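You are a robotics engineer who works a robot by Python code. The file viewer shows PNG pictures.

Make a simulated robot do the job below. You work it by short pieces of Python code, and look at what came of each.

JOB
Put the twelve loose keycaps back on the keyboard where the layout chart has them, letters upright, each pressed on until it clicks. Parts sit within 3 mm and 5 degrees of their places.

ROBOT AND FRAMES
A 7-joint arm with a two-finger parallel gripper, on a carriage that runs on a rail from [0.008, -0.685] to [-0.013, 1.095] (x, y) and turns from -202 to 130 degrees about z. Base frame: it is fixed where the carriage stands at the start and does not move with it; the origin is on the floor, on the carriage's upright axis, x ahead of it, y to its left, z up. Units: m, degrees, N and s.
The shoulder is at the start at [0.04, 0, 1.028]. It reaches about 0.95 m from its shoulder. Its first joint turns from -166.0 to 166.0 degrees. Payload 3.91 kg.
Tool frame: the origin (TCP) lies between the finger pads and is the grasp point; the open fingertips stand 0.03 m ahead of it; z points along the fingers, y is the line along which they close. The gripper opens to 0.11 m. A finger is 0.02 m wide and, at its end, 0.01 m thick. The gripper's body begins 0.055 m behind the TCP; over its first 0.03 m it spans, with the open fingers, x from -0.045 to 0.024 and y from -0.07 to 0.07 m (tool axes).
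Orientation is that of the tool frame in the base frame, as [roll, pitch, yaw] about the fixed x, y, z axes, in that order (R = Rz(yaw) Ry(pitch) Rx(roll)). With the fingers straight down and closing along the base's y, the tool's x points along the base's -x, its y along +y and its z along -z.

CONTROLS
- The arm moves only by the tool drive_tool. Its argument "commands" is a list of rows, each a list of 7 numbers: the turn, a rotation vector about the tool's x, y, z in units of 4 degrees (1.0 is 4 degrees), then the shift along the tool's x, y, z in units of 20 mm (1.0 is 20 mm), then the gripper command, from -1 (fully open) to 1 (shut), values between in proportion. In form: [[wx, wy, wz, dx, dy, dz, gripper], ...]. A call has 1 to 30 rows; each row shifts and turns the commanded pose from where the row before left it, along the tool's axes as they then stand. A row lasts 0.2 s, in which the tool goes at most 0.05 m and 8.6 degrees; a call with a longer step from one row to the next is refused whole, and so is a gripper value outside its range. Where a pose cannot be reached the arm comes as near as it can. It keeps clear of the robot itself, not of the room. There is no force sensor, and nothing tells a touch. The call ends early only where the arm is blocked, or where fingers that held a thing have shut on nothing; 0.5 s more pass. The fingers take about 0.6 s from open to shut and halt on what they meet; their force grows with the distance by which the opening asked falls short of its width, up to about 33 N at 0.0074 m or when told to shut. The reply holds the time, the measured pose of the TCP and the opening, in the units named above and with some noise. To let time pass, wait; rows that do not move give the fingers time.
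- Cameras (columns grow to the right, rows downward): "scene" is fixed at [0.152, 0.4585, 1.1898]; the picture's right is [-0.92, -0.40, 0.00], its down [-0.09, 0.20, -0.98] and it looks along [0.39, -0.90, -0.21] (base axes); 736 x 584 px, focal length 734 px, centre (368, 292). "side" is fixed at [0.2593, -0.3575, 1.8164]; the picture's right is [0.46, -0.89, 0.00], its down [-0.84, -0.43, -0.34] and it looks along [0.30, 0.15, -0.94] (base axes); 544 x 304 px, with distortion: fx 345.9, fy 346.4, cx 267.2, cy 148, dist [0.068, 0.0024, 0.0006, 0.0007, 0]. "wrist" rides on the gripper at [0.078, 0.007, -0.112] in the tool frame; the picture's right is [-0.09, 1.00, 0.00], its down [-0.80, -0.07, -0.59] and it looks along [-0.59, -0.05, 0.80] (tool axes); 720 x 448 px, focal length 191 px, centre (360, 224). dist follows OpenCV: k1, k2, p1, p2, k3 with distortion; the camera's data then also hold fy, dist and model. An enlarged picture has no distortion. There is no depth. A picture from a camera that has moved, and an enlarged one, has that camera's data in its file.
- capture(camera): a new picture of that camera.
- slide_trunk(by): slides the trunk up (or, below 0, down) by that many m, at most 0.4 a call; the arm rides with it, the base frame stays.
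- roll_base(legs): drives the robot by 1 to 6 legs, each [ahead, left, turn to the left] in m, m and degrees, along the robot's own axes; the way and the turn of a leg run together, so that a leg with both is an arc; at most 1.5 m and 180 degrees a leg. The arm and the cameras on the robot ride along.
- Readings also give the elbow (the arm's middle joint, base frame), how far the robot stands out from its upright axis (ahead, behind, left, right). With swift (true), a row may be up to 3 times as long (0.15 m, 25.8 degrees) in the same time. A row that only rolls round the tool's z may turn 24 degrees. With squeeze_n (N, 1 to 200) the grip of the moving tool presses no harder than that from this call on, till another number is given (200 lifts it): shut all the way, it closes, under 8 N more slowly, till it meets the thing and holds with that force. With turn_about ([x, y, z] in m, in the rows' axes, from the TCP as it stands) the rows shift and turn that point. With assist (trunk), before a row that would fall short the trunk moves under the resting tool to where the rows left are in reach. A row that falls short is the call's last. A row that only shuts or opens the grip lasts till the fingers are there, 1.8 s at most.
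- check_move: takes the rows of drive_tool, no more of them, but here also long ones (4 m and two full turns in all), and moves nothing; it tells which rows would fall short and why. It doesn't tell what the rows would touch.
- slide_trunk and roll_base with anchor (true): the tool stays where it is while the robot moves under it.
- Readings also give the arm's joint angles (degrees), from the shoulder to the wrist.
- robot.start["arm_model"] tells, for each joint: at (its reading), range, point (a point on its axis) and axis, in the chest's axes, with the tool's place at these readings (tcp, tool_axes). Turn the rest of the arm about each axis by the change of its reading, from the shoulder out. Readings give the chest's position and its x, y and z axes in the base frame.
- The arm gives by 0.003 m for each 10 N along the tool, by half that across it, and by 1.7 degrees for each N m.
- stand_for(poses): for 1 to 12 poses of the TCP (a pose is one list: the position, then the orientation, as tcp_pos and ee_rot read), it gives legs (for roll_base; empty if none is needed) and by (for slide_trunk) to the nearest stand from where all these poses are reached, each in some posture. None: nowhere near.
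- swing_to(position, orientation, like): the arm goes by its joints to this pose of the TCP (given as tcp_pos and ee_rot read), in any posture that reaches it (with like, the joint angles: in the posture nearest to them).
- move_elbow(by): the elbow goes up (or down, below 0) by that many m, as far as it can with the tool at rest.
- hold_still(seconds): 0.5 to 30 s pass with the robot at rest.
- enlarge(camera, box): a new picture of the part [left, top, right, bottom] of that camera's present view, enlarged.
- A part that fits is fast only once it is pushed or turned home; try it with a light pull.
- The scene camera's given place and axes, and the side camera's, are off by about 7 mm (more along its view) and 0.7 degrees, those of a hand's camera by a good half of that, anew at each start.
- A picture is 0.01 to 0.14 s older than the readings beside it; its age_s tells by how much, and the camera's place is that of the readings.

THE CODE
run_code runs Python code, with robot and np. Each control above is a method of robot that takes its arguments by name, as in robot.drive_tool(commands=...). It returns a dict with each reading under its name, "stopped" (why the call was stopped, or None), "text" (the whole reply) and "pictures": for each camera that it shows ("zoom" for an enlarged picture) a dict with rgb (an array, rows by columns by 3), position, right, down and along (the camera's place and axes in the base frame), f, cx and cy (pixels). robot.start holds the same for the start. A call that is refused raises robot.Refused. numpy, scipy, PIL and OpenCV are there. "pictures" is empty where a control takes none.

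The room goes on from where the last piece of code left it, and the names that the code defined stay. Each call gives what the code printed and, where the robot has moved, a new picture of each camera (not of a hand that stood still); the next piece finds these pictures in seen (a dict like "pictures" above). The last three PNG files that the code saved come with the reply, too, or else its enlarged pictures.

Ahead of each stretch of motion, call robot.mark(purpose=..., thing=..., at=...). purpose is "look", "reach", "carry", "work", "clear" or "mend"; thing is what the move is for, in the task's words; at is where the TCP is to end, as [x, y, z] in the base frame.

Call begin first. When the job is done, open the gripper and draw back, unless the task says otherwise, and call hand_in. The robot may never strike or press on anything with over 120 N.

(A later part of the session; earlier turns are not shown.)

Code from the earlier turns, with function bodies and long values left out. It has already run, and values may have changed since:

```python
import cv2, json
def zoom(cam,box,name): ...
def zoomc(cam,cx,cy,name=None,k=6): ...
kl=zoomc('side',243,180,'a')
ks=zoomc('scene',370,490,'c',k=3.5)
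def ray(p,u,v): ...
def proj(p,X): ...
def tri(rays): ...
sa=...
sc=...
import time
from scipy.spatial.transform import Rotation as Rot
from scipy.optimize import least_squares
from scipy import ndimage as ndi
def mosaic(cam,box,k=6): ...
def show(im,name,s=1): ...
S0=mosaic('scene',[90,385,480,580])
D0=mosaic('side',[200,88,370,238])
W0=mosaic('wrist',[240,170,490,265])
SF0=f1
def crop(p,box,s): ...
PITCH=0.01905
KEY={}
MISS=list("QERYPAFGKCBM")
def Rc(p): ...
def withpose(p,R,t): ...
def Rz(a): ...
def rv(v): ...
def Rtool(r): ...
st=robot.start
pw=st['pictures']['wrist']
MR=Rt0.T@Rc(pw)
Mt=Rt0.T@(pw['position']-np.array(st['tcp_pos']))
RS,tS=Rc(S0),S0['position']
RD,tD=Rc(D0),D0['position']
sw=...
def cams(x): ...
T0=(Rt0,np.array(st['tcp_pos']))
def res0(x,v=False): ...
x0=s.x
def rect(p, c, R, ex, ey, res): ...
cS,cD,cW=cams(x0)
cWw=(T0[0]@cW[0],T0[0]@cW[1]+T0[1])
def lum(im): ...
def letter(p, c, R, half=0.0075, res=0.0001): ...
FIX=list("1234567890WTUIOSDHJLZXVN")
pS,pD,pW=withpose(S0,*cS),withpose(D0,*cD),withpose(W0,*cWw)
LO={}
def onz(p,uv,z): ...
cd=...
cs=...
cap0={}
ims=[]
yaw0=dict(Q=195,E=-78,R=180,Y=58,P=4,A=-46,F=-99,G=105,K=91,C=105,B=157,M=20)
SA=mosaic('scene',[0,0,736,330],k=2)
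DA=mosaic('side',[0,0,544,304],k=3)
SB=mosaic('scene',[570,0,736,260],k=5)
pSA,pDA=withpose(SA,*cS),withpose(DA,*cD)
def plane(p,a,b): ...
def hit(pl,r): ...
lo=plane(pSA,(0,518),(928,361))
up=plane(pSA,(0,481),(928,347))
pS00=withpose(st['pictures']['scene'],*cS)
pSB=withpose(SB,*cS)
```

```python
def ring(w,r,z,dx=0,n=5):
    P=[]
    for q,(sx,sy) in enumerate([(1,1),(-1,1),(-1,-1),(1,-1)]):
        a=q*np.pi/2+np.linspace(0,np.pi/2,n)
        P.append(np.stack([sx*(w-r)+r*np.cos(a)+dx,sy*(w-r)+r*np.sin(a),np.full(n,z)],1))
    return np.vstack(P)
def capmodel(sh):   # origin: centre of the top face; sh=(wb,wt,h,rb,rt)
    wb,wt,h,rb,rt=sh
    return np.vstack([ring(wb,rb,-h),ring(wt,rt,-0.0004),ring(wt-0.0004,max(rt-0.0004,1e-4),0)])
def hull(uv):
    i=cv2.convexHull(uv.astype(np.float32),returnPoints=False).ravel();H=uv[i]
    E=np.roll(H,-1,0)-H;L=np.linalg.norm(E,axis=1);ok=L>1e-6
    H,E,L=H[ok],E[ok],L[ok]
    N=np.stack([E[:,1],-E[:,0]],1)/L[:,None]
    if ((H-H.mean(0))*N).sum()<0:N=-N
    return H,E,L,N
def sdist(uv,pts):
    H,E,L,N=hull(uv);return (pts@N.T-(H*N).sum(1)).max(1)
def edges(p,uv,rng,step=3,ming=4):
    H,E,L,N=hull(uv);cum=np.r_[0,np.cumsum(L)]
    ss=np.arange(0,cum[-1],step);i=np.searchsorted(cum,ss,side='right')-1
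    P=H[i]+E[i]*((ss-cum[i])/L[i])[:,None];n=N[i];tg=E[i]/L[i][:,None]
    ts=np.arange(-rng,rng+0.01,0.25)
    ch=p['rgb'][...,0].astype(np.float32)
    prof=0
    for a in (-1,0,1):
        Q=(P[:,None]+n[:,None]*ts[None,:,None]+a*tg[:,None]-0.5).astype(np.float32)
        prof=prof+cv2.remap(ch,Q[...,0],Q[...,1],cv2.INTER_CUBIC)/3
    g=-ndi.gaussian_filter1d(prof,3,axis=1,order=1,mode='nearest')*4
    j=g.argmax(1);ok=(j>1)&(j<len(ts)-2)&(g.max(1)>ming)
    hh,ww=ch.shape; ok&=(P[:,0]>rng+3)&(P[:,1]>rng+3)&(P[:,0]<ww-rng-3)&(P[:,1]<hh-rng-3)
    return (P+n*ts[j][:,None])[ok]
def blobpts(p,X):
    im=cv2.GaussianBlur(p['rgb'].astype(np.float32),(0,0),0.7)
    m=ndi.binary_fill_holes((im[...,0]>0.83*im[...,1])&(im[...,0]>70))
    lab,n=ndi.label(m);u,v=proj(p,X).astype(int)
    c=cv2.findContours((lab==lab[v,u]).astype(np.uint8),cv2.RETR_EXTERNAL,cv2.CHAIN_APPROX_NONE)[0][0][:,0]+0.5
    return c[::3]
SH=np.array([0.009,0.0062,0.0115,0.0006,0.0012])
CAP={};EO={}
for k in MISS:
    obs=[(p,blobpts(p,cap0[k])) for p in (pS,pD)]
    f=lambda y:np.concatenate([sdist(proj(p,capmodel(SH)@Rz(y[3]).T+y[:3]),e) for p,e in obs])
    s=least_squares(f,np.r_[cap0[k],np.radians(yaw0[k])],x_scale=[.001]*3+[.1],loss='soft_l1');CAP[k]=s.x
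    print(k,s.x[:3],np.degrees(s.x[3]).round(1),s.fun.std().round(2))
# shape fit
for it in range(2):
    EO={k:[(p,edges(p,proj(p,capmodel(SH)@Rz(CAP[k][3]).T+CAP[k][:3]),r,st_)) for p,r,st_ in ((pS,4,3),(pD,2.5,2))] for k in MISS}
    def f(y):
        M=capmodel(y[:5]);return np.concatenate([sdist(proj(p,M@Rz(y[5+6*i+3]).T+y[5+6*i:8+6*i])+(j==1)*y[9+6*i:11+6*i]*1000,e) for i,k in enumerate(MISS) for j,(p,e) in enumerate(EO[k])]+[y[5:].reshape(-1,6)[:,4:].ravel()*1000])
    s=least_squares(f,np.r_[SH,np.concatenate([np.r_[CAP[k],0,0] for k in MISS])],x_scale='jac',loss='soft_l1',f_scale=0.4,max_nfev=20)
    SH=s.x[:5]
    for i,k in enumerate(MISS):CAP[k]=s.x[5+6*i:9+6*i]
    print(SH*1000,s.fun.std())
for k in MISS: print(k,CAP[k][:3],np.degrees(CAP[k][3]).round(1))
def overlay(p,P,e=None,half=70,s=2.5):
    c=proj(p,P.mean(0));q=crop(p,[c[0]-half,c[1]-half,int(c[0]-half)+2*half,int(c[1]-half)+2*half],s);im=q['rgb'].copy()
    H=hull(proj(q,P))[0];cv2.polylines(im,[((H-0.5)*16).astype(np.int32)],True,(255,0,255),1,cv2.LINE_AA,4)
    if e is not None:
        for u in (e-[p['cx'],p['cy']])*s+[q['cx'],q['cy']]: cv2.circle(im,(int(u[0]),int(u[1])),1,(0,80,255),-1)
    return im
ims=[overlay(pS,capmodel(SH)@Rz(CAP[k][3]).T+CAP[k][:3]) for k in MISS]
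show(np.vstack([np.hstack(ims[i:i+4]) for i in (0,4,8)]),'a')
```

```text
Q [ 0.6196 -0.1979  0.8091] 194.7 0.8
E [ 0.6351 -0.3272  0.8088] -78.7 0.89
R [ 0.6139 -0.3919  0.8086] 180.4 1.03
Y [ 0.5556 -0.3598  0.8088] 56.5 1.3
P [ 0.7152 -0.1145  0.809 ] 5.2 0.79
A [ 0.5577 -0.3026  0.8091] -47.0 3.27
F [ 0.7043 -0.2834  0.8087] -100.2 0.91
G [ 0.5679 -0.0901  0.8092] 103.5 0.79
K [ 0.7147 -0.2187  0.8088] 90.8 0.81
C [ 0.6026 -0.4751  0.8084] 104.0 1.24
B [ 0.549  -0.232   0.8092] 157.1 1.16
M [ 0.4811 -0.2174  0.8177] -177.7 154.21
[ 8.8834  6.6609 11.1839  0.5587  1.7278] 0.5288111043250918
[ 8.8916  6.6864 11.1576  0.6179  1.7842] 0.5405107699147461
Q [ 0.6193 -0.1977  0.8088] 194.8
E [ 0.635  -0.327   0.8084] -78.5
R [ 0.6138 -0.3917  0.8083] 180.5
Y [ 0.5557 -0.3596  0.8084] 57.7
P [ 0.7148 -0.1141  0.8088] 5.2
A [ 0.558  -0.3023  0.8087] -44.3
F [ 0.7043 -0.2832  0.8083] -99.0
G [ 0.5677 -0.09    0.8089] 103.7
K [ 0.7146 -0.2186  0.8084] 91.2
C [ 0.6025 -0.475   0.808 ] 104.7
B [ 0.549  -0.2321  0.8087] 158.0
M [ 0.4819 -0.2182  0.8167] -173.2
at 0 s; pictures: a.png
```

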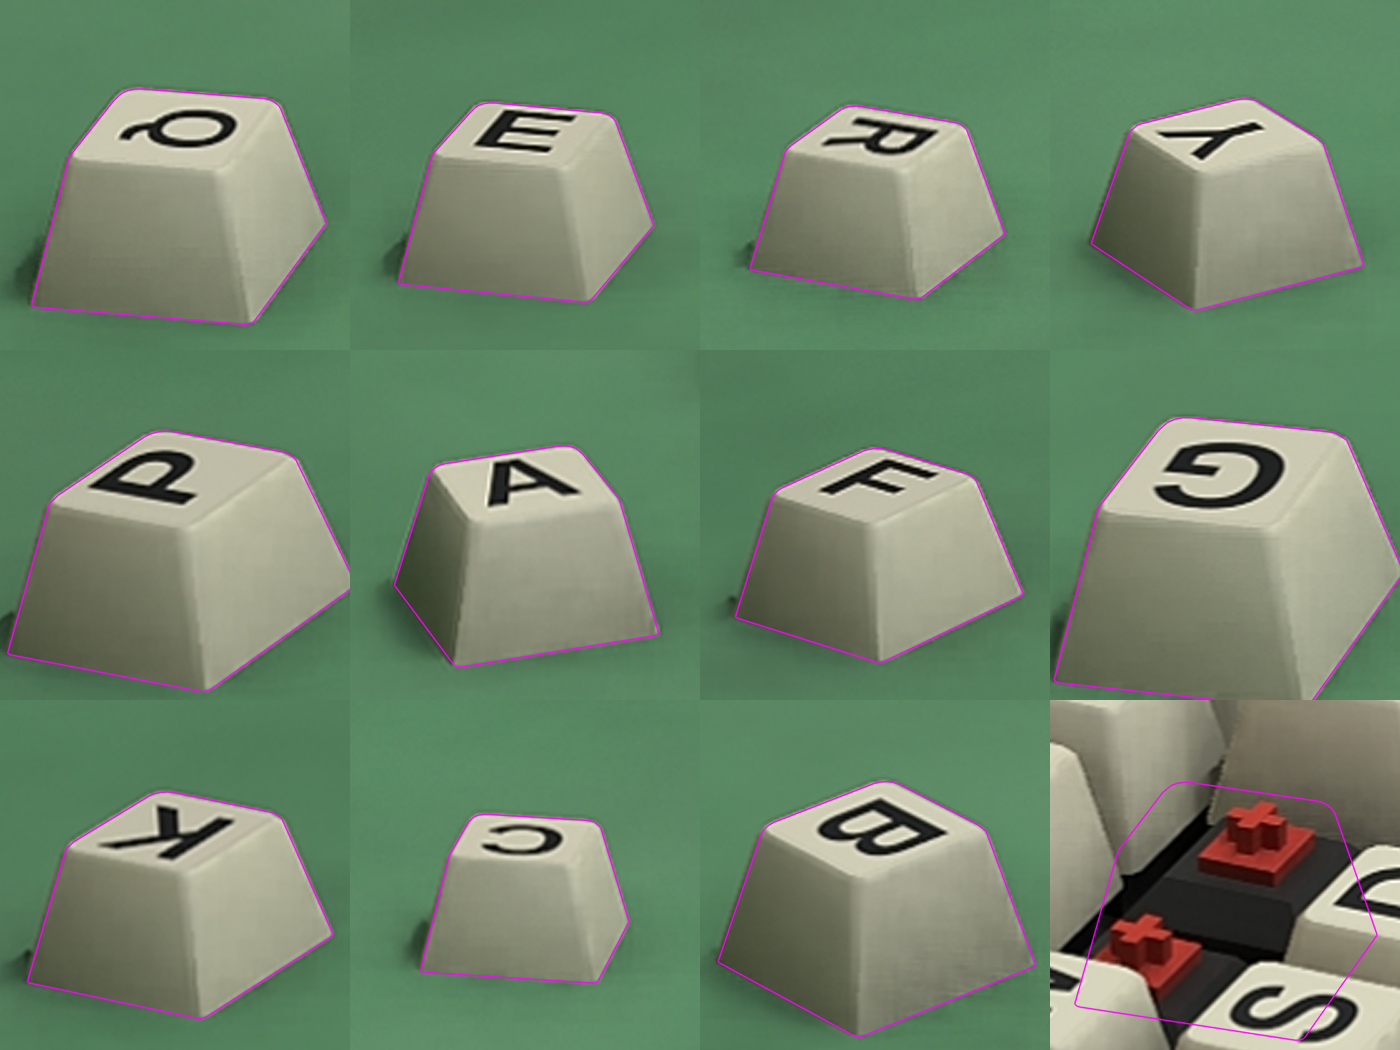

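```python
def fitcap(y,views,rngs=(6,4,3)):
    for r in rngs:
        obs=[(p,edges(p,proj(p,capmodel(SH)@Rz(y[3]).T+y[:3]),r*a)) for p,a in views]
        f=lambda y:np.concatenate([sdist(proj(p,capmodel(SH)@Rz(y[3]).T+y[:3]),e) for p,e in obs])
        s=least_squares(f,y,x_scale=[.001]*3+[.1],loss='cauchy',f_scale=0.7);y=s.x
    return y,obs,s.fun
CAP['M'],EO['M'],fu=fitcap(np.r_[cap0['M'],np.radians(20)],[(pS,1),(pD,0.6)]);print(CAP['M'],np.degrees(CAP['M'][3]),np.median(abs(fu)))
# ---- general bundle adjustment
PAR=dict(scene=x0[0:6].copy(),side=x0[6:12].copy(),wrist=x0[12:18].copy(),kb=np.r_[x0[18:20],x0[20]+0.006,x0[21]],stem=np.array([0.006]),zc=np.array([0.8086]),sh=SH.copy(),pitch=np.array([PITCH]))
PRI=dict(scene=(np.zeros(6),np.r_[[.009]*3,[.006]*3]),side=(np.zeros(6),np.r_[[.009]*3,[.006]*3]),wrist=(np.zeros(6),np.r_[[.005]*3,[.003]*3]),pitch=(np.array([PITCH]),np.array([1e-5])))
for k in FIX: PAR['L'+k]=np.zeros(2)
for k in "0OHI8NXS": PRI['L'+k]=(np.zeros(2),np.array([0.001,0.0001]))
for k in MISS: PAR['l'+k]=np.zeros(2);PAR['c'+k]=CAP[k][[0,1,3]].copy()
FR={};OBS=[]
def addframe(i,R,t,sr=0.001,st_=0.0004):
    FR[i]=(R,np.array(t));PAR['f%d'%i]=np.zeros(6);PRI['f%d'%i]=(np.zeros(6),np.r_[[sr]*3,[st_]*3])
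def toolpose(P,i): d=P['f%d'%i];return rv(d[:3])@FR[i][0],FR[i][1]+d[3:]
def mount(P): d=P['wrist'];return rv(d[:3])@MR,Mt+d[3:]
def campose(P,cam,i=None):
    d=P[cam]
    if cam=='scene':return rv(d[:3])@RS,tS+d[3:]
    if cam=='side':return rv(d[:3])@RD,tD+d[3:]
    R,t=toolpose(P,i);a,b=mount(P);return R@a,R@b+t
def cal(p,i=None,P=None): return withpose(p,*campose(P or PAR,p['cam'],i))
def keypos(k,P=None):
    P=P or PAR;return P['kb'][:3]+Rz(P['kb'][3])@np.r_[KEY[k]*P['pitch'][0],0]
def feat(P,f,i):
    t,k=f[0],f[1]
    if t=='L': return keypos(k,P)+Rz(P['kb'][3])@np.r_[P['L'+k],0]
    if t=='s': return keypos(k,P)-[0,0,P['stem'][0]]
    if t=='l': c=P['c'+k];return np.r_[c[:2],P['zc']]+Rz(c[2])@np.r_[P['l'+k],0]
    if t=='t': R,tt=toolpose(P,i);return R@np.array(k)+tt
def intr(p,cam=None): return dict(f=p['f'],cx=p['cx'],cy=p['cy'],cam=cam or p['cam'])
def obsres(P,o):
    p,i,f,uv,sg=o;q=withpose(p,*campose(P,p['cam'],i))
    if f[0]=='sil':
        c=P['c'+f[1]];return sdist(proj(q,capmodel(P['sh'])@Rz(c[2]).T+np.r_[c[:2],P['zc']]),uv)/sg
    if f[0]=='fn': return f[1](P,q,i,uv)/sg
    return (proj(q,feat(P,f,i))-uv)/sg
def deps(o):
    p,i,f,uv,sg=o;d=[p['cam']]
    if p['cam']=='wrist' or f[0] in('t','fn'):d.append('f%d'%i)
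    if f[0]=='fn': return d+list(f[2])
    if f[0]=='t': return d
    return d+{'L':['kb','pitch','L'+f[1]],'s':['kb','pitch','stem'],'l':['zc','c'+f[1],'l'+f[1]],'sil':['zc','sh','c'+f[1]]}[f[0]]
def BA(n=4,free=None,obs=None,verb=True):
    global COV
    obs=OBS if obs is None else obs
    names=list(free or PAR);off={};m=0
    for a in names: off[a]=m;m+=len(PAR[a])
    for it in range(n):
        Hh=np.eye(m)*1e-2;g=np.zeros(m);stat={}
        for o in obs:
            dd=[a for a in deps(o) if a in off]
            if not dd: continue
            r=obsres(PAR,o);w=1/(1+(r/(2.5 if o[2][0]!='sil' else 0.8))**2) if it>0 else np.ones(len(r))/np.sqrt(1+(r/5)**2);J=[];ix=[]
            stat.setdefault((o[0]['cam'],o[2][0]),[]).extend(r*o[4])
            for a in dd:
                for j in range(len(PAR[a])):
                    PAR[a][j]+=1e-6;J.append((obsres(PAR,o)-r)/1e-6);PAR[a][j]-=1e-6;ix.append(off[a]+j)
            J=np.array(J);Hh[np.ix_(ix,ix)]+=(J*w)@J.T;g[ix]+=(J*w)@r
        for a,(mu,sg) in PRI.items():
            if a in off:
                ix=np.arange(off[a],off[a]+len(mu));Hh[ix,ix]+=1/sg**2;g[ix]+=(PAR[a]-mu)/sg**2
        dx=-np.linalg.solve(Hh,g)
        for a in names: PAR[a]+=dx[off[a]:off[a]+len(PAR[a])]
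    sd=np.sqrt(np.diag(np.linalg.inv(Hh)));COV={a:sd[off[a]:off[a]+len(PAR[a])] for a in names}
    if verb:
        print({k:(len(v),round(float(np.sqrt(np.mean(np.square(v)))),2)) for k,v in stat.items()})
        for a in ('scene','side','wrist','kb','zc','stem','sh','pitch'):
            if a in off: print(a,(PAR[a]*1000).round(2),'+-',(COV[a]*1000).round(2))
addframe(0,*T0)
for k in sa: OBS+=[(intr(kl,'side'),0,('s',k),np.array(sa[k])/2,1.5),(intr(ks,'scene'),0,('s',k),np.array(sc[k])/2,1.0)]
for k in sw: OBS.append((intr(W0),0,('s',k),np.array(sw[k]),2.))
for nm,p in (('S',S0),('D',D0),('W',W0)):
    for k,o in LO[nm].items(): OBS.append((intr(p),0,('L',k),o[0],0.25))
for k in MISS:
    for j,p in enumerate((pS,pD)):
        OBS.append((intr(p),0,('sil',k),EO[k][j][1],1.5))
        o=letter(p,CAP[k][:3],Rz(CAP[k][3]))
        if o: OBS.append((intr(p),0,('l',k),o[0],0.25))
        else: print('no letter',k,j)
for X,uv in [((0.0095,-0.055,0.03),(304,145)),((-0.0095,-0.055,0.03),(346,264)),((0.0095,0.055,0.03),(1142,74)),((-0.0095,0.055,0.03),(1126,202))]: OBS.append((intr(W0),0,('t',X),np.array(uv),4.))
for X,uv in [((0.0095,-0.055,0.03),(904,931)),((0,0.060,0.03),(688,1090))]: OBS.append((intr(SF0,'scene'),0,('t',X),np.array(uv)/2,4.))
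t=time.time();BA(5);print(time.time()-t)
print({k:(PAR['L'+k]*1000).round(2).tolist() for k in FIX});print({k:(PAR['l'+k]*1000).round(2).tolist() for k in MISS})
for k in MISS: print(k,PAR['c'+k][:2],np.degrees(PAR['c'+k][2]).round(1))
print(robot.check_move(commands=[[0,0,0,-10,5,5,-1]]))
```

```text
[ 0.5377 -0.1888  0.8087  0.3339] 19.128362158614724 0.24045385740430447
{('side', 's'): (24, 0.51), ('scene', 's'): (24, 0.67), ('wrist', 's'): (16, 1.22), ('scene', 'L'): (48, 0.04), ('side', 'L'): (48, 0.05), ('wrist', 'L'): (32, 0.07), ('scene', 'sil'): (1234, 0.47), ('scene', 'l'): (24, 0.04), ('side', 'sil'): (755, 0.51), ('side', 'l'): (24, 0.06), ('wrist', 't'): (8, 2.91), ('scene', 't'): (4, 2.04)}
scene [-11.61  -0.89  10.06   1.66  -2.71  -2.95] +- [0.41 0.37 2.92 2.47 1.32 0.8 ]
side [-3.12  4.78 -0.87  4.96 -3.59 -3.53] +- [2.01 1.91 2.93 1.76 2.04 1.24]
wrist [-2.95  3.11  0.65 -2.06 -2.23  3.48] +- [1.91 1.64 2.87 0.41 0.51 0.61]
kb [ 451.86 -225.24  831.72    9.85] +- [0.81 1.   0.7  3.23]
zc [809.15] +- [0.72]
stem [4.55] +- [0.1]
sh [ 8.85  6.59 11.19  0.52  1.6 ] +- [0.03 0.04 0.04 0.16 0.16]
pitch [19.05] +- [0.01]
1.1605136394500732
{'1': [0.29, 0.09], '2': [0.53, 0.1], '3': [0.72, -0.22], '4': [0.7, -0.31], '5': [0.92, 0.1], '6': [0.75, 0.2], '7': [1.89, -0.06], '8': [0.9, 0.06], '9': [1.05, -0.02], '0': [1.01, 0.05], 'W': [0.83, 0.08], 'T': [2.06, 0.04], 'U': [0.67, 0.06], 'I': [0.94, 0.01], 'O': [0.99, 0.03], 'S': [0.7, 0.01], 'D': [0.79, 0.28], 'H': [0.92, -0.03], 'J': [0.63, -0.7], 'L': [-0.09, 1.1], 'Z': [0.61, 0.04], 'X': [0.75, -0.01], 'V': [1.14, -0.06], 'N': [0.9, -0.05]}
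{'Q': [0.73, 0.05], 'E': [0.71, 0.8], 'R': [0.82, 0.26], 'Y': [1.39, -0.06], 'P': [1.59, 0.51], 'A': [0.48, 0.16], 'F': [1.23, 0.98], 'G': [0.38, 0.1], 'K': [0.57, 0.5], 'C': [0.5, 0.42], 'B': [0.4, 0.27], 'M': [0.82, -0.02]}
Q [ 0.6182 -0.1972] 194.8
E [ 0.6336 -0.3262] -78.6
R [ 0.6124 -0.3907] 180.5
Y [ 0.5546 -0.3589] 57.9
P [ 0.7131 -0.1137] 5.3
A [ 0.5571 -0.3018] -44.4
F [ 0.7024 -0.2822] -99.0
G [ 0.5667 -0.0895] 103.7
K [ 0.7126 -0.2177] 91.2
C [ 0.601  -0.4739] 104.5
B [ 0.548  -0.2314] 158.2
M [ 0.5368 -0.1882] 18.9
{'stopped': None, 'text': 'every row is in reach', 'every row is in reach': '', 'pictures': {}}
at 0 s; pictures: scene, wrist, side
```

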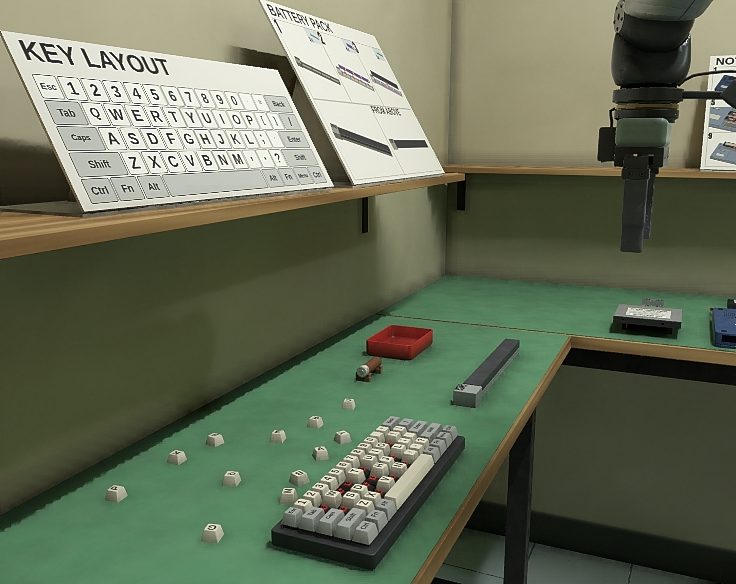

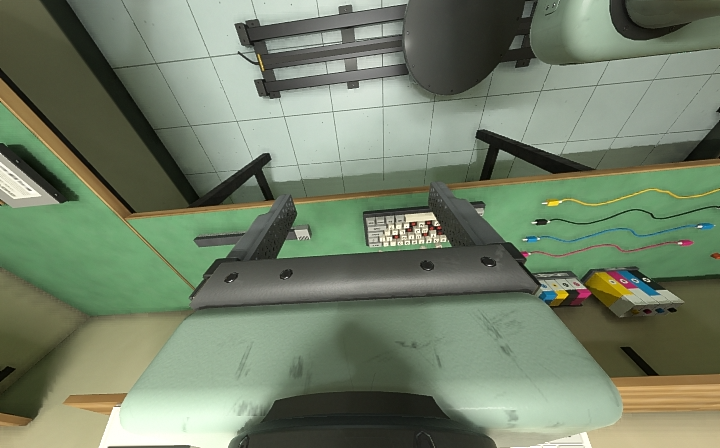

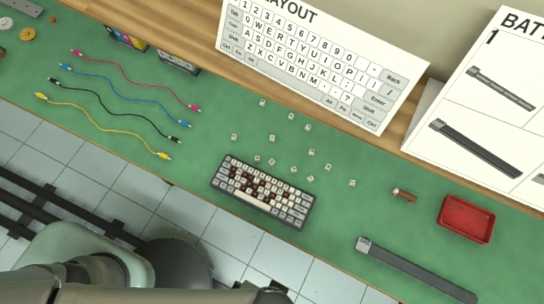

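```python
def ring2(wx,wy,r,z,dx=0,n=5):
    P=[]
    for q,(sx,sy) in enumerate([(1,1),(-1,1),(-1,-1),(1,-1)]):
        a=q*np.pi/2+np.linspace(0,np.pi/2,n)
        P.append(np.stack([sx*(wx-r)+r*np.cos(a)+dx,sy*(wy-r)+r*np.sin(a),np.full(n,z)],1))
    return np.vstack(P)
import functools
@functools.lru_cache(64)
def _cm(sh):
    wb,wt,h,rb,rt,dx,ex=sh
    return np.vstack([ring2(wb,wb,rb,-h),ring2(wt+ex,wt,rt,-0.0004,dx),ring2(wt+ex-0.0004,wt-0.0004,max(rt-0.0004,1e-4),0,dx)])
def capmodel(sh): return _cm(tuple(sh))
PAR['sh']=np.r_[PAR['sh'],0,0];BA(5);SH=PAR['sh']
print({k:(PAR['l'+k]*1000).round(2).tolist() for k in MISS})
AM=st['arm_model']
def FK(q):
    R=np.eye(3);t=np.zeros(3);pts=[];axs=[]
    for j in range(7):
        p=np.array(AM['point'][j]);a=np.array(AM['axis'][j]);a=a/np.linalg.norm(a)
        pts.append(R@p+t);axs.append(R@a)
        Rj=rv(a*np.radians(q[j]-AM['at'][j]));t=R@(p-Rj@p)+t;R=R@Rj
    return R@np.array(AM['tool_axes']).T,R@np.array(AM['tcp'])+t,np.array(pts),np.array(axs)
RDOWN=np.diag([-1.,1,-1])
def IK(pos,psi,chest,q3=0):
    def f(y):
        q=np.r_[y[:2],q3,y[2:]];R,t,_,_=FK(q);return np.r_[(t+chest-pos)*10,Rot.from_matrix(R@(Rz(np.radians(psi))@RDOWN).T).as_rotvec()]
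    s=least_squares(f,[0,40,60,0,80,-psi],bounds=([-164,-84,2,-164,-115,-300],[164,118,147,164,115,300]));return np.r_[s.x[:2],q3,s.x[2:]],s.cost
for zc in (0.85,0.81,0.79,0.77):
    ch=np.array([0.003,-0.19,zc]);print('chest z',zc)
    for k in "PKFEQRCG":
        pos=np.r_[PAR['c'+k][:2],0.84];q,c=IK(pos,0,ch);R,t,pts,axs=FK(q);w=pts[5]+ch;a=-axs[4]
        s_=max(0,(0.592-w[0])/a[0])
        print(k,q.round(0),'%.0e'%c,'slope %.1f'%np.degrees(np.arcsin(a[2])),'axis z at shelf edge %.3f'%(w[2]+s_*a[2]))
    print('kb',IK(np.array([0.433,-0.2,0.9]),0,ch))
```

```text
{('side', 's'): (24, 0.51), ('scene', 's'): (24, 0.67), ('wrist', 's'): (16, 1.22), ('scene', 'L'): (48, 0.04), ('side', 'L'): (48, 0.05), ('wrist', 'L'): (32, 0.07), ('scene', 'sil'): (1234, 0.47), ('scene', 'l'): (24, 0.04), ('side', 'sil'): (755, 0.51), ('side', 'l'): (24, 0.06), ('wrist', 't'): (8, 2.9), ('scene', 't'): (4, 2.03)}
scene [-11.57  -0.88  10.29   1.5   -2.55  -2.88] +- [0.41 0.37 2.84 2.42 1.25 0.79]
side [-3.02  4.65 -0.65  4.88 -3.62 -3.53] +- [2.01 1.89 2.85 1.76 2.05 1.24]
wrist [-3.03  3.06  0.42 -2.07 -2.25  3.51] +- [1.9  1.63 2.78 0.41 0.5  0.61]
kb [ 451.89 -225.13  831.69   10.01] +- [0.79 0.94 0.7  3.18]
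zc [809.13] +- [0.71]
stem [4.55] +- [0.1]
sh [ 8.85  6.6  11.2   0.51  1.6  -0.01 -0.02] +- [0.03 0.05 0.04 0.16 0.16 0.04 0.05]
pitch [19.05] +- [0.01]
{'Q': [0.73, 0.05], 'E': [0.71, 0.8], 'R': [0.82, 0.26], 'Y': [1.39, -0.07], 'P': [1.58, 0.51], 'A': [0.47, 0.15], 'F': [1.23, 0.99], 'G': [0.38, 0.1], 'K': [0.57, 0.5], 'C': [0.5, 0.42], 'B': [0.4, 0.27], 'M': [0.81, -0.02]}
chest z 0.85
P [-7. 49.  0. 50.  0. 80.  7.] 5e-25 slope 9.7 axis z at shelf edge 1.066
K [ 2. 48.  0. 52.  0. 79. -2.] 1e-30 slope 10.5 axis z at shelf edge 1.067
F [ 8. 47.  0. 54.  0. 79. -8.] 1e-29 slope 11.4 axis z at shelf edge 1.067
E [ 13.  36.   0.  74.   0.  70. -13.] 6e-20 slope 20.2 axis z at shelf edge 1.061
Q [ 1. 31.  0. 82.  0. 66. -1.] 9e-20 slope 23.6 axis z at shelf edge 1.056
R [ 19.  36.   0.  75.   0.  70. -19.] 6e-28 slope 20.5 axis z at shelf edge 1.053
C [ 27.  40.   0.  68.   0.  72. -27.] 8e-29 slope 17.7 axis z at shelf edge 1.048
G [-11.  25.   0.  92.   0.  63.  11.] 2e-27 slope 27.5 axis z at shelf edge 1.045
kb (array([  1.4729,   1.8309,   0.    , 114.1262,  -0.0002,  64.0426,  -1.476 ]), np.float64(2.1288842706203734e-17))
chest z 0.81
P [-7. 49.  0. 44.  0. 87.  7.] 7e-21 slope 3.4 axis z at shelf edge 1.052
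K [ 2. 48.  0. 46.  0. 86. -2.] 1e-27 slope 4.4 axis z at shelf edge 1.054
F [ 8. 47.  0. 48.  0. 85. -8.] 1e-28 slope 5.4 axis z at shelf edge 1.056
E [ 13.  35.   0.  70.   0.  75. -13.] 8e-24 slope 14.7 axis z at shelf edge 1.056
Q [ 1. 30.  0. 78.  0. 72. -1.] 4e-25 slope 18.1 axis z at shelf edge 1.054
R [ 19.  34.   0.  71.   0.  75. -19.] 2e-19 slope 15.0 axis z at shelf edge 1.051
C [ 27.  39.   0.  64.   0.  78. -27.] 3e-22 slope 12.1 axis z at shelf edge 1.047
G [-11.  23.   0.  89.   0.  68.  11.] 2e-21 slope 21.9 axis z at shelf edge 1.045
kb (array([  1.4727,   0.0718,   0.    , 109.4922,  -0.0003,  70.4358,  -1.4759]), np.float64(8.561998248306761e-23))
chest z 0.79
P [-7. 50.  0. 40.  0. 90.  7.] 3e-26 slope -0.1 axis z at shelf edge 1.045
K [ 2. 49.  0. 42.  0. 89. -2.] 1e-19 slope 1.0 axis z at shelf edge 1.047
F [ 8. 47.  0. 45.  0. 88. -8.] 3e-20 slope 2.0 axis z at shelf edge 1.049
E [ 13.  34.   0.  67.   0.  78. -13.] 3e-27 slope 11.9 axis z at shelf edge 1.054
Q [ 1. 29.  0. 76.  0. 75. -1.] 3e-30 slope 15.3 axis z at shelf edge 1.052
R [ 19.  34.   0.  68.   0.  78. -19.] 2e-18 slope 12.1 axis z at shelf edge 1.050
C [ 27.  38.   0.  61.   0.  81. -27.] 6e-21 slope 9.2 axis z at shelf edge 1.047
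G [-11.  23.   0.  86.   0.  71.  11.] 1e-25 slope 19.0 axis z at shelf edge 1.045
kb (array([  1.4727,  -0.5555,   0.    , 106.9464,  -0.0003,  73.6088,  -1.4759]), np.float64(6.421854097367331e-24))
chest z 0.77
P [-7. 51.  0. 35.  0. 94.  7.] 4e-30 slope -4.2 axis z at shelf edge 1.036
K [ 2. 49.  0. 38.  0. 93. -2.] 2e-23 slope -2.9 axis z at shelf edge 1.039
F [ 8. 48.  0. 40.  0. 92. -8.] 1e-25 slope -1.6 axis z at shelf edge 1.042
E [ 13.  34.   0.  65.   0.  81. -13.] 7e-24 slope 8.9 axis z at shelf edge 1.052
Q [ 1. 29.  0. 74.  0. 78. -1.] 3e-30 slope 12.4 axis z at shelf edge 1.051
R [ 19.  34.   0.  65.   0.  81. -19.] 4e-30 slope 9.2 axis z at shelf edge 1.049
C [ 27.  38.   0.  58.   0.  84. -27.] 9e-20 slope 6.1 axis z at shelf edge 1.046
G [-11.  22.   0.  84.   0.  74.  11.] 2e-23 slope 16.1 axis z at shelf edge 1.045
kb (array([  1.4726,  -1.0166,   0.    , 104.2449,  -0.0004,  76.7714,  -1.4759]), np.float64(7.633962608589351e-26))
at 0 s; pictures: none, as the robot has not moved
```

```python
robot.mark(purpose='reach',thing='keycap M',at=[0.537,-0.188,0.835])
r=robot.roll_base(legs=[[0,-0.19,0]],anchor=True);print(r['text'])
r1=r
if not r['stopped']:
    r=robot.slide_trunk(by=-0.26);print(r['text'])
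```

```text
clock: 4.4
tcp_pos: [0.211, -0.3874, 1.1071]
ee_rot: [-179.9, -0.1, -179.9]
gripper_width: 0.1102
joint angles: [63.3, -19.7, 10.4, 129.2, 3.7, 70.2, -54.8]
elbow: [0.0064, -0.1017, 1.3961]
trunk travel left (down, up): [-0.473, 0.117]
robot x, y, heading: [0.0017, -0.1855, 0.2]
stands out: [0.263, 0.209, 1.495, 0.708]
chest position: [0.0014, -0.1883, 1.0281]
chest axes: [[1.0, 0.0015, 0.0], [-0.0015, 1.0, -0.0001], [0.0, 0.0001, 1.0]]
clock: 7.9
tcp_pos: [0.2114, -0.3877, 0.8468]
ee_rot: [-179.9, -0.1, -179.9]
gripper_width: 0.1102
joint angles: [63.4, -19.7, 10.4, 129.0, 3.7, 70.4, -54.8]
elbow: [0.005, -0.1042, 1.1393]
trunk travel left (down, up): [-0.213, 0.377]
robot x, y, heading: [0.0016, -0.1856, 0.2]
stands out: [0.263, 0.209, 1.495, 0.708]
chest position: [0.0018, -0.1885, 0.7684]
chest axes: [[1.0, 0.0015, 0.0], [-0.0015, 1.0, 0.0], [0.0, 0.0, 1.0]]
at 8 s; pictures: scene, wrist, side
```

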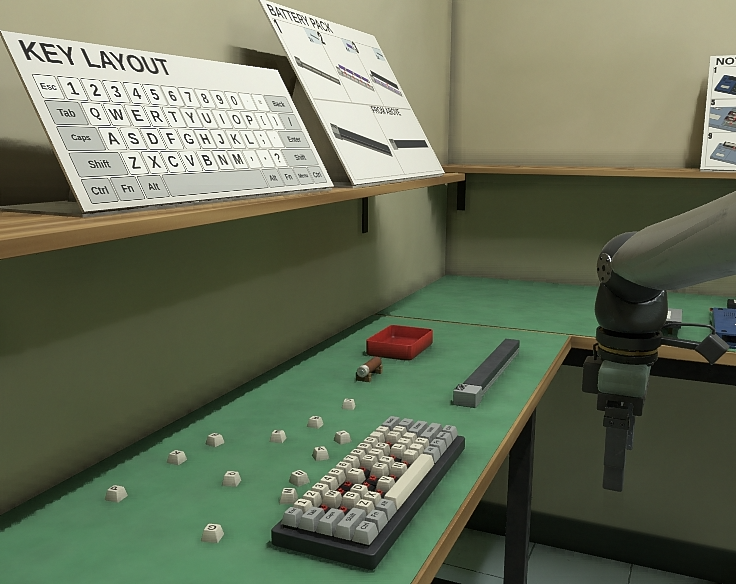

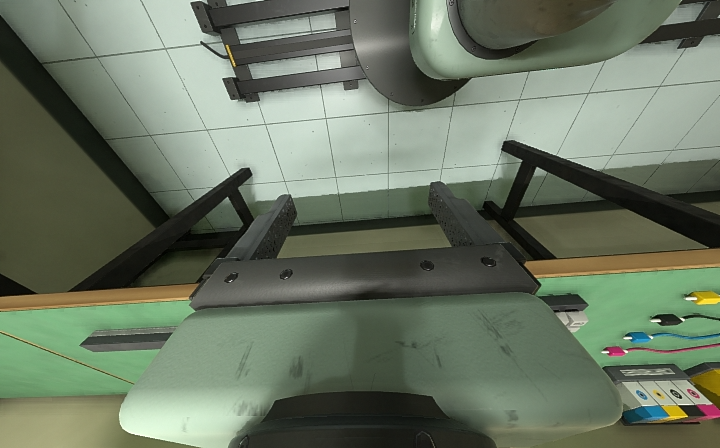

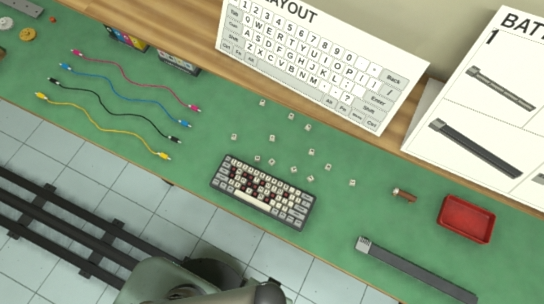

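```python
r2=r
SB=mosaic('scene',[580,190,736,500],k=4); show(SB,'a')
SF1=mosaic('scene',[560,400,682,497]); show(SF1,'b',2)
pSB=cal(SB);T1=(Rtool(r2),np.array(r2['tcp_pos']))
wc=T1[1]+[0,0,0.205];print(proj(pSB,wc),proj(pSB,wc+[0,0,0.04]),proj(pSB,wc+[0.04,0,0]))
p=seen['wrist'];print(p['position'],Rc(p),p['position']-T1[1])
for rr in (st,r1,r2):
    R,t,_,_=FK(rr['joint angles']);Rch=np.array(rr['chest axes']).T;print(Rch@t+rr['chest position'],rr['tcp_pos'])
```

```text
[219.3459 306.9682] [230.8134 161.5793] [ 67.9804 296.5266]
[ 0.1331 -0.3814  0.9588] [[ 0.0879  0.8013  0.5918]
 [ 0.9961 -0.0707 -0.0521]
 [ 0.0001  0.5941 -0.8044]] [-0.0783  0.0063  0.112 ]
[ 0.2123 -0.3895  1.1056] [0.2118, -0.3898, 1.106]
[ 0.2109 -0.3875  1.1072] [0.211, -0.3874, 1.1071]
[ 0.2112 -0.3882  0.8487] [0.2114, -0.3877, 0.8468]
at 8 s; pictures: a.png, b.png
```

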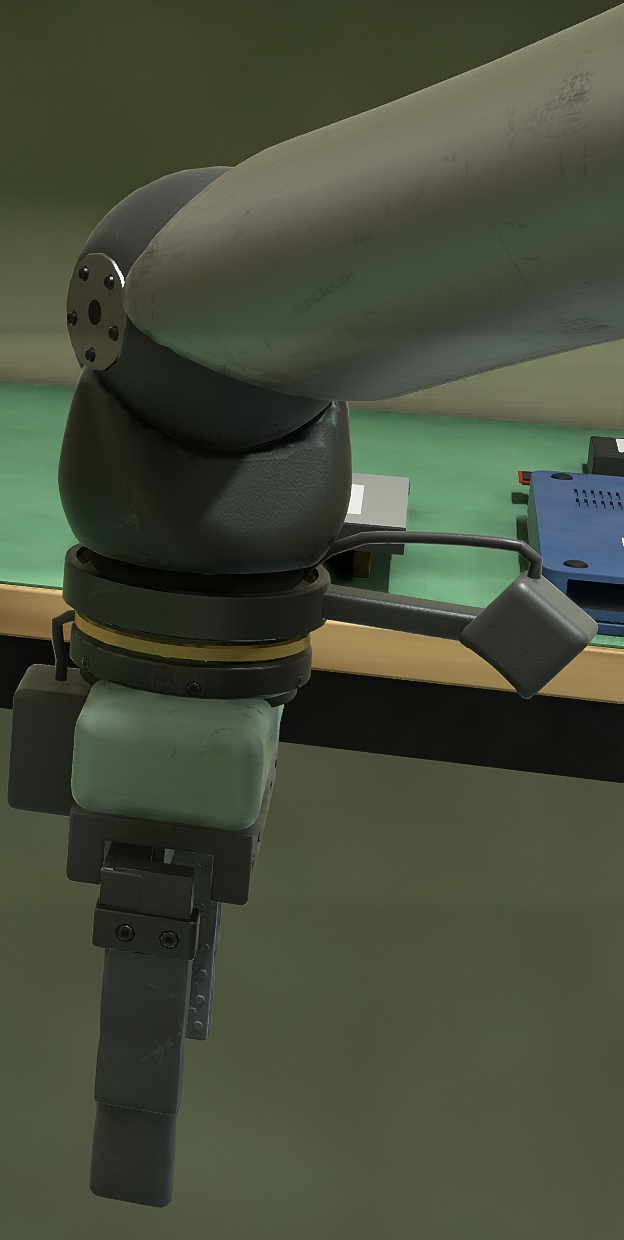

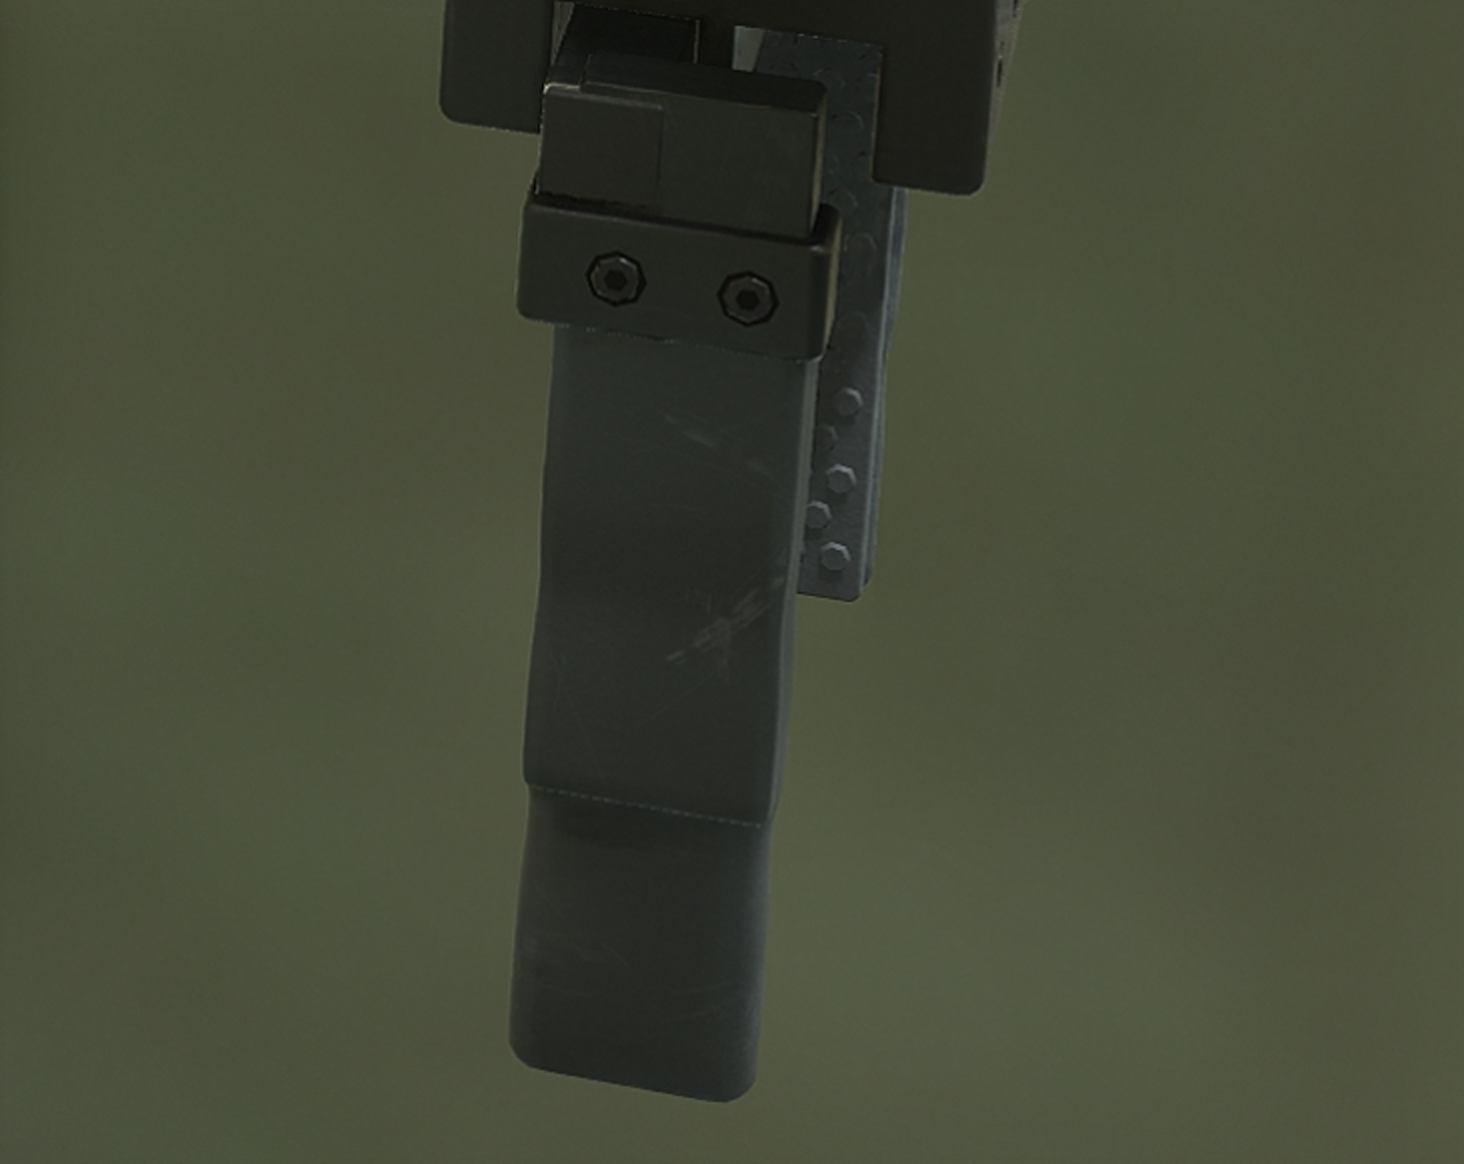

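```python
from scipy.interpolate import PchipInterpolator
# tool pose from the wrist picture's data (finer than the rounded readings)
oldm=mount(PAR);oldc=campose(PAR,'wrist',0)
MR=RDOWN.T@Rc(pw);Mt=np.array([0.0782,0.0073,-0.112])
def tool_from(p): R=Rc(p)@MR.T;return R,p['position']-R@Mt
addframe(0,*tool_from(pw),sr=0.0005,st_=0.0003)
PAR['wrist']=np.r_[Rot.from_matrix(FR[0][0].T@oldc[0]@MR.T).as_rotvec(),FR[0][0].T@(oldc[1]-FR[0][1])-Mt]
def Rpsi(psi): return Rz(np.radians(psi))@RDOWN
def psi_of(R): M=R@RDOWN.T;return np.degrees(np.arctan2(M[1,0],M[0,0]))
def gw(w): return float(np.clip(1-2*w/0.11,-1,1))
Rn,tn=tool_from(seen['wrist'])
CMD=dict(R=Rn.copy(),t=tn.copy(),psi=psi_of(Rn),g=-1.0)
LOG=[]
def smooth(s): return s*s*(3-2*s)
def plan(way,psi,g=None,v=0.035,turn=(0.0,1.0),gat=(0,0.6),n=None,ease=1.0):
    P=np.vstack([CMD['t']]+[np.array(w,float) for w in way]);d=np.linalg.norm(np.diff(P,axis=0),axis=1)
    s=np.r_[0,np.cumsum(np.maximum(d,1e-5)**0.7)];s/=s[-1];f=PchipInterpolator(s,P) if len(P)>2 else (lambda u:P[0]+np.outer(u,P[1]-P[0]))
    g=CMD['g'] if g is None else g
    for N in range(n or 1,61):
        u=np.arange(N+1)/N;X=f(ease*smooth(u)+(1-ease)*u)
        a=np.clip((u-turn[0])/(turn[1]-turn[0]),0,1);a=0.65*a+0.35*smooth(a);ps=CMD['psi']+(psi-CMD['psi'])*a
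        if np.linalg.norm(np.diff(X,axis=0),axis=1).max()<=v and abs(np.diff(ps)).max()<=8.45:break
    G=CMD['g']+(g-CMD['g'])*np.clip((u-gat[0])/max(gat[1]-gat[0],1e-6),0,1)
    return [(X[i],ps[i],G[i]) for i in range(1,N+1)]
def torows(poses):
    R,t=CMD['R'],CMD['t'];rows=[]
    for X,ps,g in poses:
        R2=Rpsi(ps);rows.append([float(v) for v in np.r_[np.degrees(Rot.from_matrix(R.T@R2).as_rotvec())/4,R.T@(X-t)/0.02,g]]);R,t=R2,np.array(X)
    return rows
def drive(poses,verb=True,**kw):
    global last,NOW
    for i in range(0,len(poses),30):
        ch=poses[i:i+30]
        last=robot.drive_tool(commands=torows(ch),**kw)
        CMD.update(R=Rpsi(ch[-1][1]),t=np.array(ch[-1][0]),psi=ch[-1][1],g=ch[-1][2])
        pic=last['pictures'].get('wrist') or robot.capture(camera='wrist')['pictures']['wrist']
        NOW=tool_from(pic);LOG.append((dict(CMD),NOW,{k:v for k,v in last.items() if k!='pictures'}))
        if verb: print('t',last['clock'],'cmd',CMD['t'],round(CMD['psi'],2),'| pic-cmd mm',((NOW[1]-CMD['t'])*1000).round(2),'deg',np.degrees(Rot.from_matrix(NOW[0]@CMD['R'].T).as_rotvec()).round(2),'| read-cmd',((last['tcp_pos']-CMD['t'])*1000).round(1),'w',last['gripper_width'],'q',last['joint angles'],'chest z',last['chest position'][2])
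        if last['stopped']: print(last['text']);raise RuntimeError('stopped: %s'%last['stopped'])
    return last
LOOSE=set(MISS)
def clear(poses,held=0.0,skip=()):
    # least gaps (mm): wrist ball to shelf, tips or held cap over keyboard, over loose caps
    pp=[(CMD['t'],CMD['psi'],CMD['g'])]+list(poses);sh_=kb_=cp_=1
    for (a,pa,ga),(b,pb,gb) in zip(pp,pp[1:]):
        for u in np.linspace(0,1,8):
            X=a+(b-a)*u;ps=pa+(pb-pa)*u;w=max((1-min(ga,gb))*0.055,0.016 if held else 0)/2+0.011
            sh_=min(sh_,np.hypot(max(0,0.590-X[0]),max(0,1.105-X[2]-0.205))-0.039)
            C=np.array([[x,y,0] for x in(-.0105,0,.0105) for y in np.linspace(-w,w,7)])@Rz(np.radians(ps)).T+X
            low=X[2]-0.03-held
            Kc=(C-PAR['kb'][:3])@Rz(PAR['kb'][3])
            if ((abs(Kc[:,0])<0.048)&(Kc[:,1]<0.12)&(Kc[:,1]>-0.168)).any(): kb_=min(kb_,low-PAR['kb'][2])
            elif ((abs(Kc[:,0])<0.058)&(Kc[:,1]<0.13)&(Kc[:,1]>-0.178)).any(): kb_=min(kb_,low-PAR['kb'][2]+0.014)
            for k in LOOSE:
                if k not in skip and np.linalg.norm(C[:,:2]-PAR['c'+k][:2],axis=1).min()<0.017: cp_=min(cp_,low-PAR['zc'][0])
    return (np.array([sh_,kb_,cp_])*1000).round(1)
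c=PAR['cM']
ps=plan([[0.33,-0.315,0.893],[0.50,-0.21,0.888],[c[0]-0.002,c[1]-0.001,0.872],[c[0],c[1],0.856]],np.degrees(c[2]),gw(0.028),v=0.045)
print(len(ps),clear(ps),robot.check_move(commands=torows(ps))['text'])
assert clear(ps).min()>8
robot.mark(purpose='reach',thing='keycap M',at=[float(c[0]),float(c[1]),0.835])
drive(ps);print(last['text'],last['pictures'].keys())
```

```text
17 [22.8 22.3 16.9] every row is in reach
t 11.7 cmd [ 0.5368 -0.188   0.856 ] 18.9 | pic-cmd mm [ 1.3   0.95 -1.1 ] deg [-0.09  0.13  0.2 ] | read-cmd [-0.3  1.   0.1] w 0.0271 q [34.6, 20.3, 45.1, 90.2, -14.7, 75.8, -6.5] chest z 0.7685
clock: 11.7
tcp_pos: [0.5365, -0.187, 0.8561]
ee_rot: [-180.0, -0.2, -161.0]
gripper_width: 0.0271
joint angles: [34.6, 20.3, 45.1, 90.2, -14.7, 75.8, -6.5]
elbow: [0.1867, -0.2534, 1.113]
joints allow a turn about the tool's z of: [190.0, -200.0]
trunk travel left (down, up): [-0.213, 0.377]
robot x, y, heading: [0.0017, -0.1856, 0.2]
stands out: [0.583, 0.209, 1.495, 0.708]
chest position: [0.0019, -0.1885, 0.7685]
chest axes: [[1.0, 0.0015, 0.0], [-0.0015, 1.0, 0.0], [0.0, 0.0, 1.0]] dict_keys([])
at 12 s; pictures: scene, wrist, side
```

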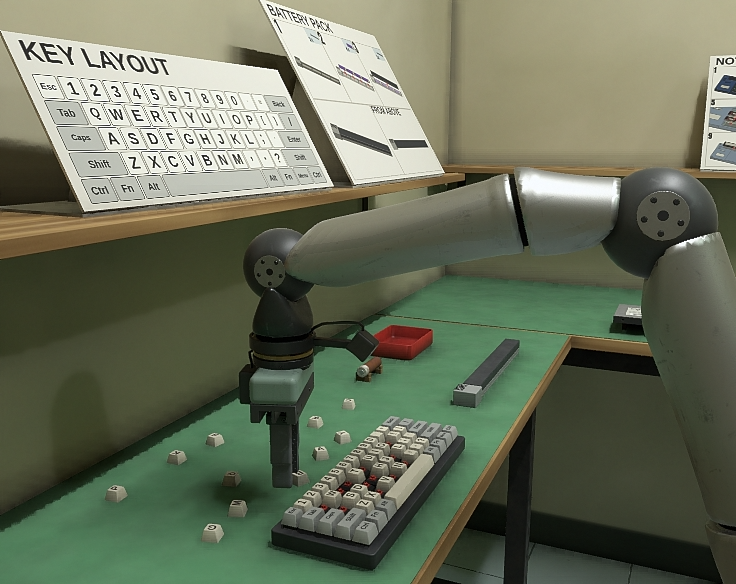

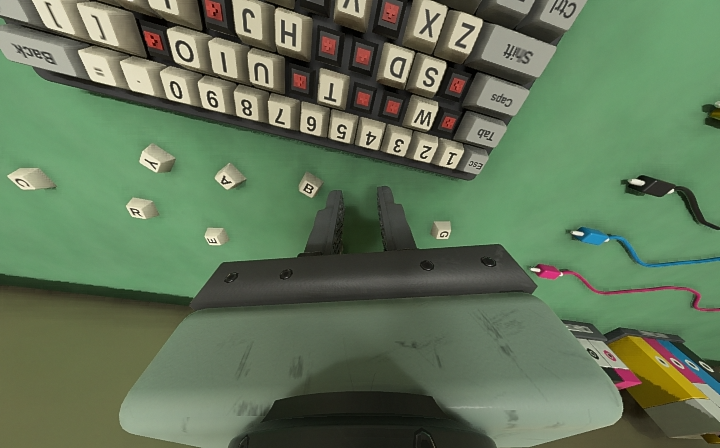

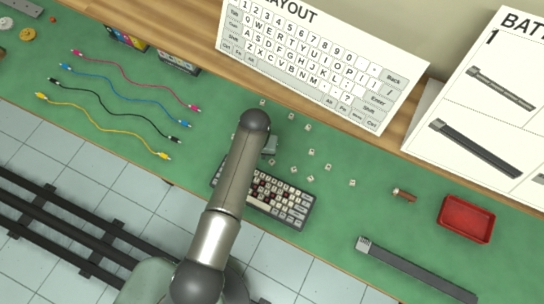

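```python
S1=mosaic('scene',[90,385,480,580]);show(S1,'a',0.75)
W1=mosaic('wrist',[0,0,560,260]);show(W1,'b',0.5)
addframe(1,*NOW)
pS1=cal(S1);q=crop(pS1,[750,350,1450,900],2);im=q['rgb'].copy()
R,t=NOW
for sy in(-1,1):
    P=np.array([[x,sy*y,0.03] for x,y in[(-.01,.0135),(.01,.0135),(.01,.0235),(-.01,.0235)]])@R.T+t
    cv2.polylines(im,[proj(q,P).astype(np.int32)],True,(255,255,0),1)
P=capmodel(SH)@Rz(PAR['cM'][2]).T+np.r_[PAR['cM'][:2],PAR['zc']]
cv2.polylines(im,[hull(proj(q,P))[0].astype(np.int32)],True,(255,0,255),1)
show(im,'c')
for p_ in ps: print(p_[0],round(p_[1],1),round(p_[2],2))
```

```text
[ 0.2144 -0.3866  0.8487] 0.9 -0.85
[ 0.2235 -0.381   0.8543] 1.8 -0.71
[ 0.2379 -0.372   0.8628] 2.8 -0.56
[ 0.2571 -0.3601  0.8731] 3.9 -0.42
[ 0.2806 -0.3456  0.8833] 5.1 -0.27
[ 0.3077 -0.3288  0.8909] 6.3 -0.12
[ 0.3381 -0.31    0.893 ] 7.6 0.02
[ 0.3734 -0.2881  0.8927] 8.8 0.17
[ 0.4115 -0.2645  0.892 ] 10.1 0.32
[ 0.4482 -0.2418  0.8909] 11.4 0.46
[ 0.4799 -0.2223  0.8894] 12.7 0.49
[ 0.504  -0.2076  0.8875] 13.9 0.49
[ 0.524  -0.1955  0.8813] 15.1 0.49
[ 0.5343 -0.1893  0.8733] 16.2 0.49
[ 0.5362 -0.1884  0.8652] 17.2 0.49
[ 0.5368 -0.1881  0.8585] 18.1 0.49
[ 0.5368 -0.188   0.856 ] 18.9 0.49
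at 12 s; pictures: a.png, b.png, c.png
```

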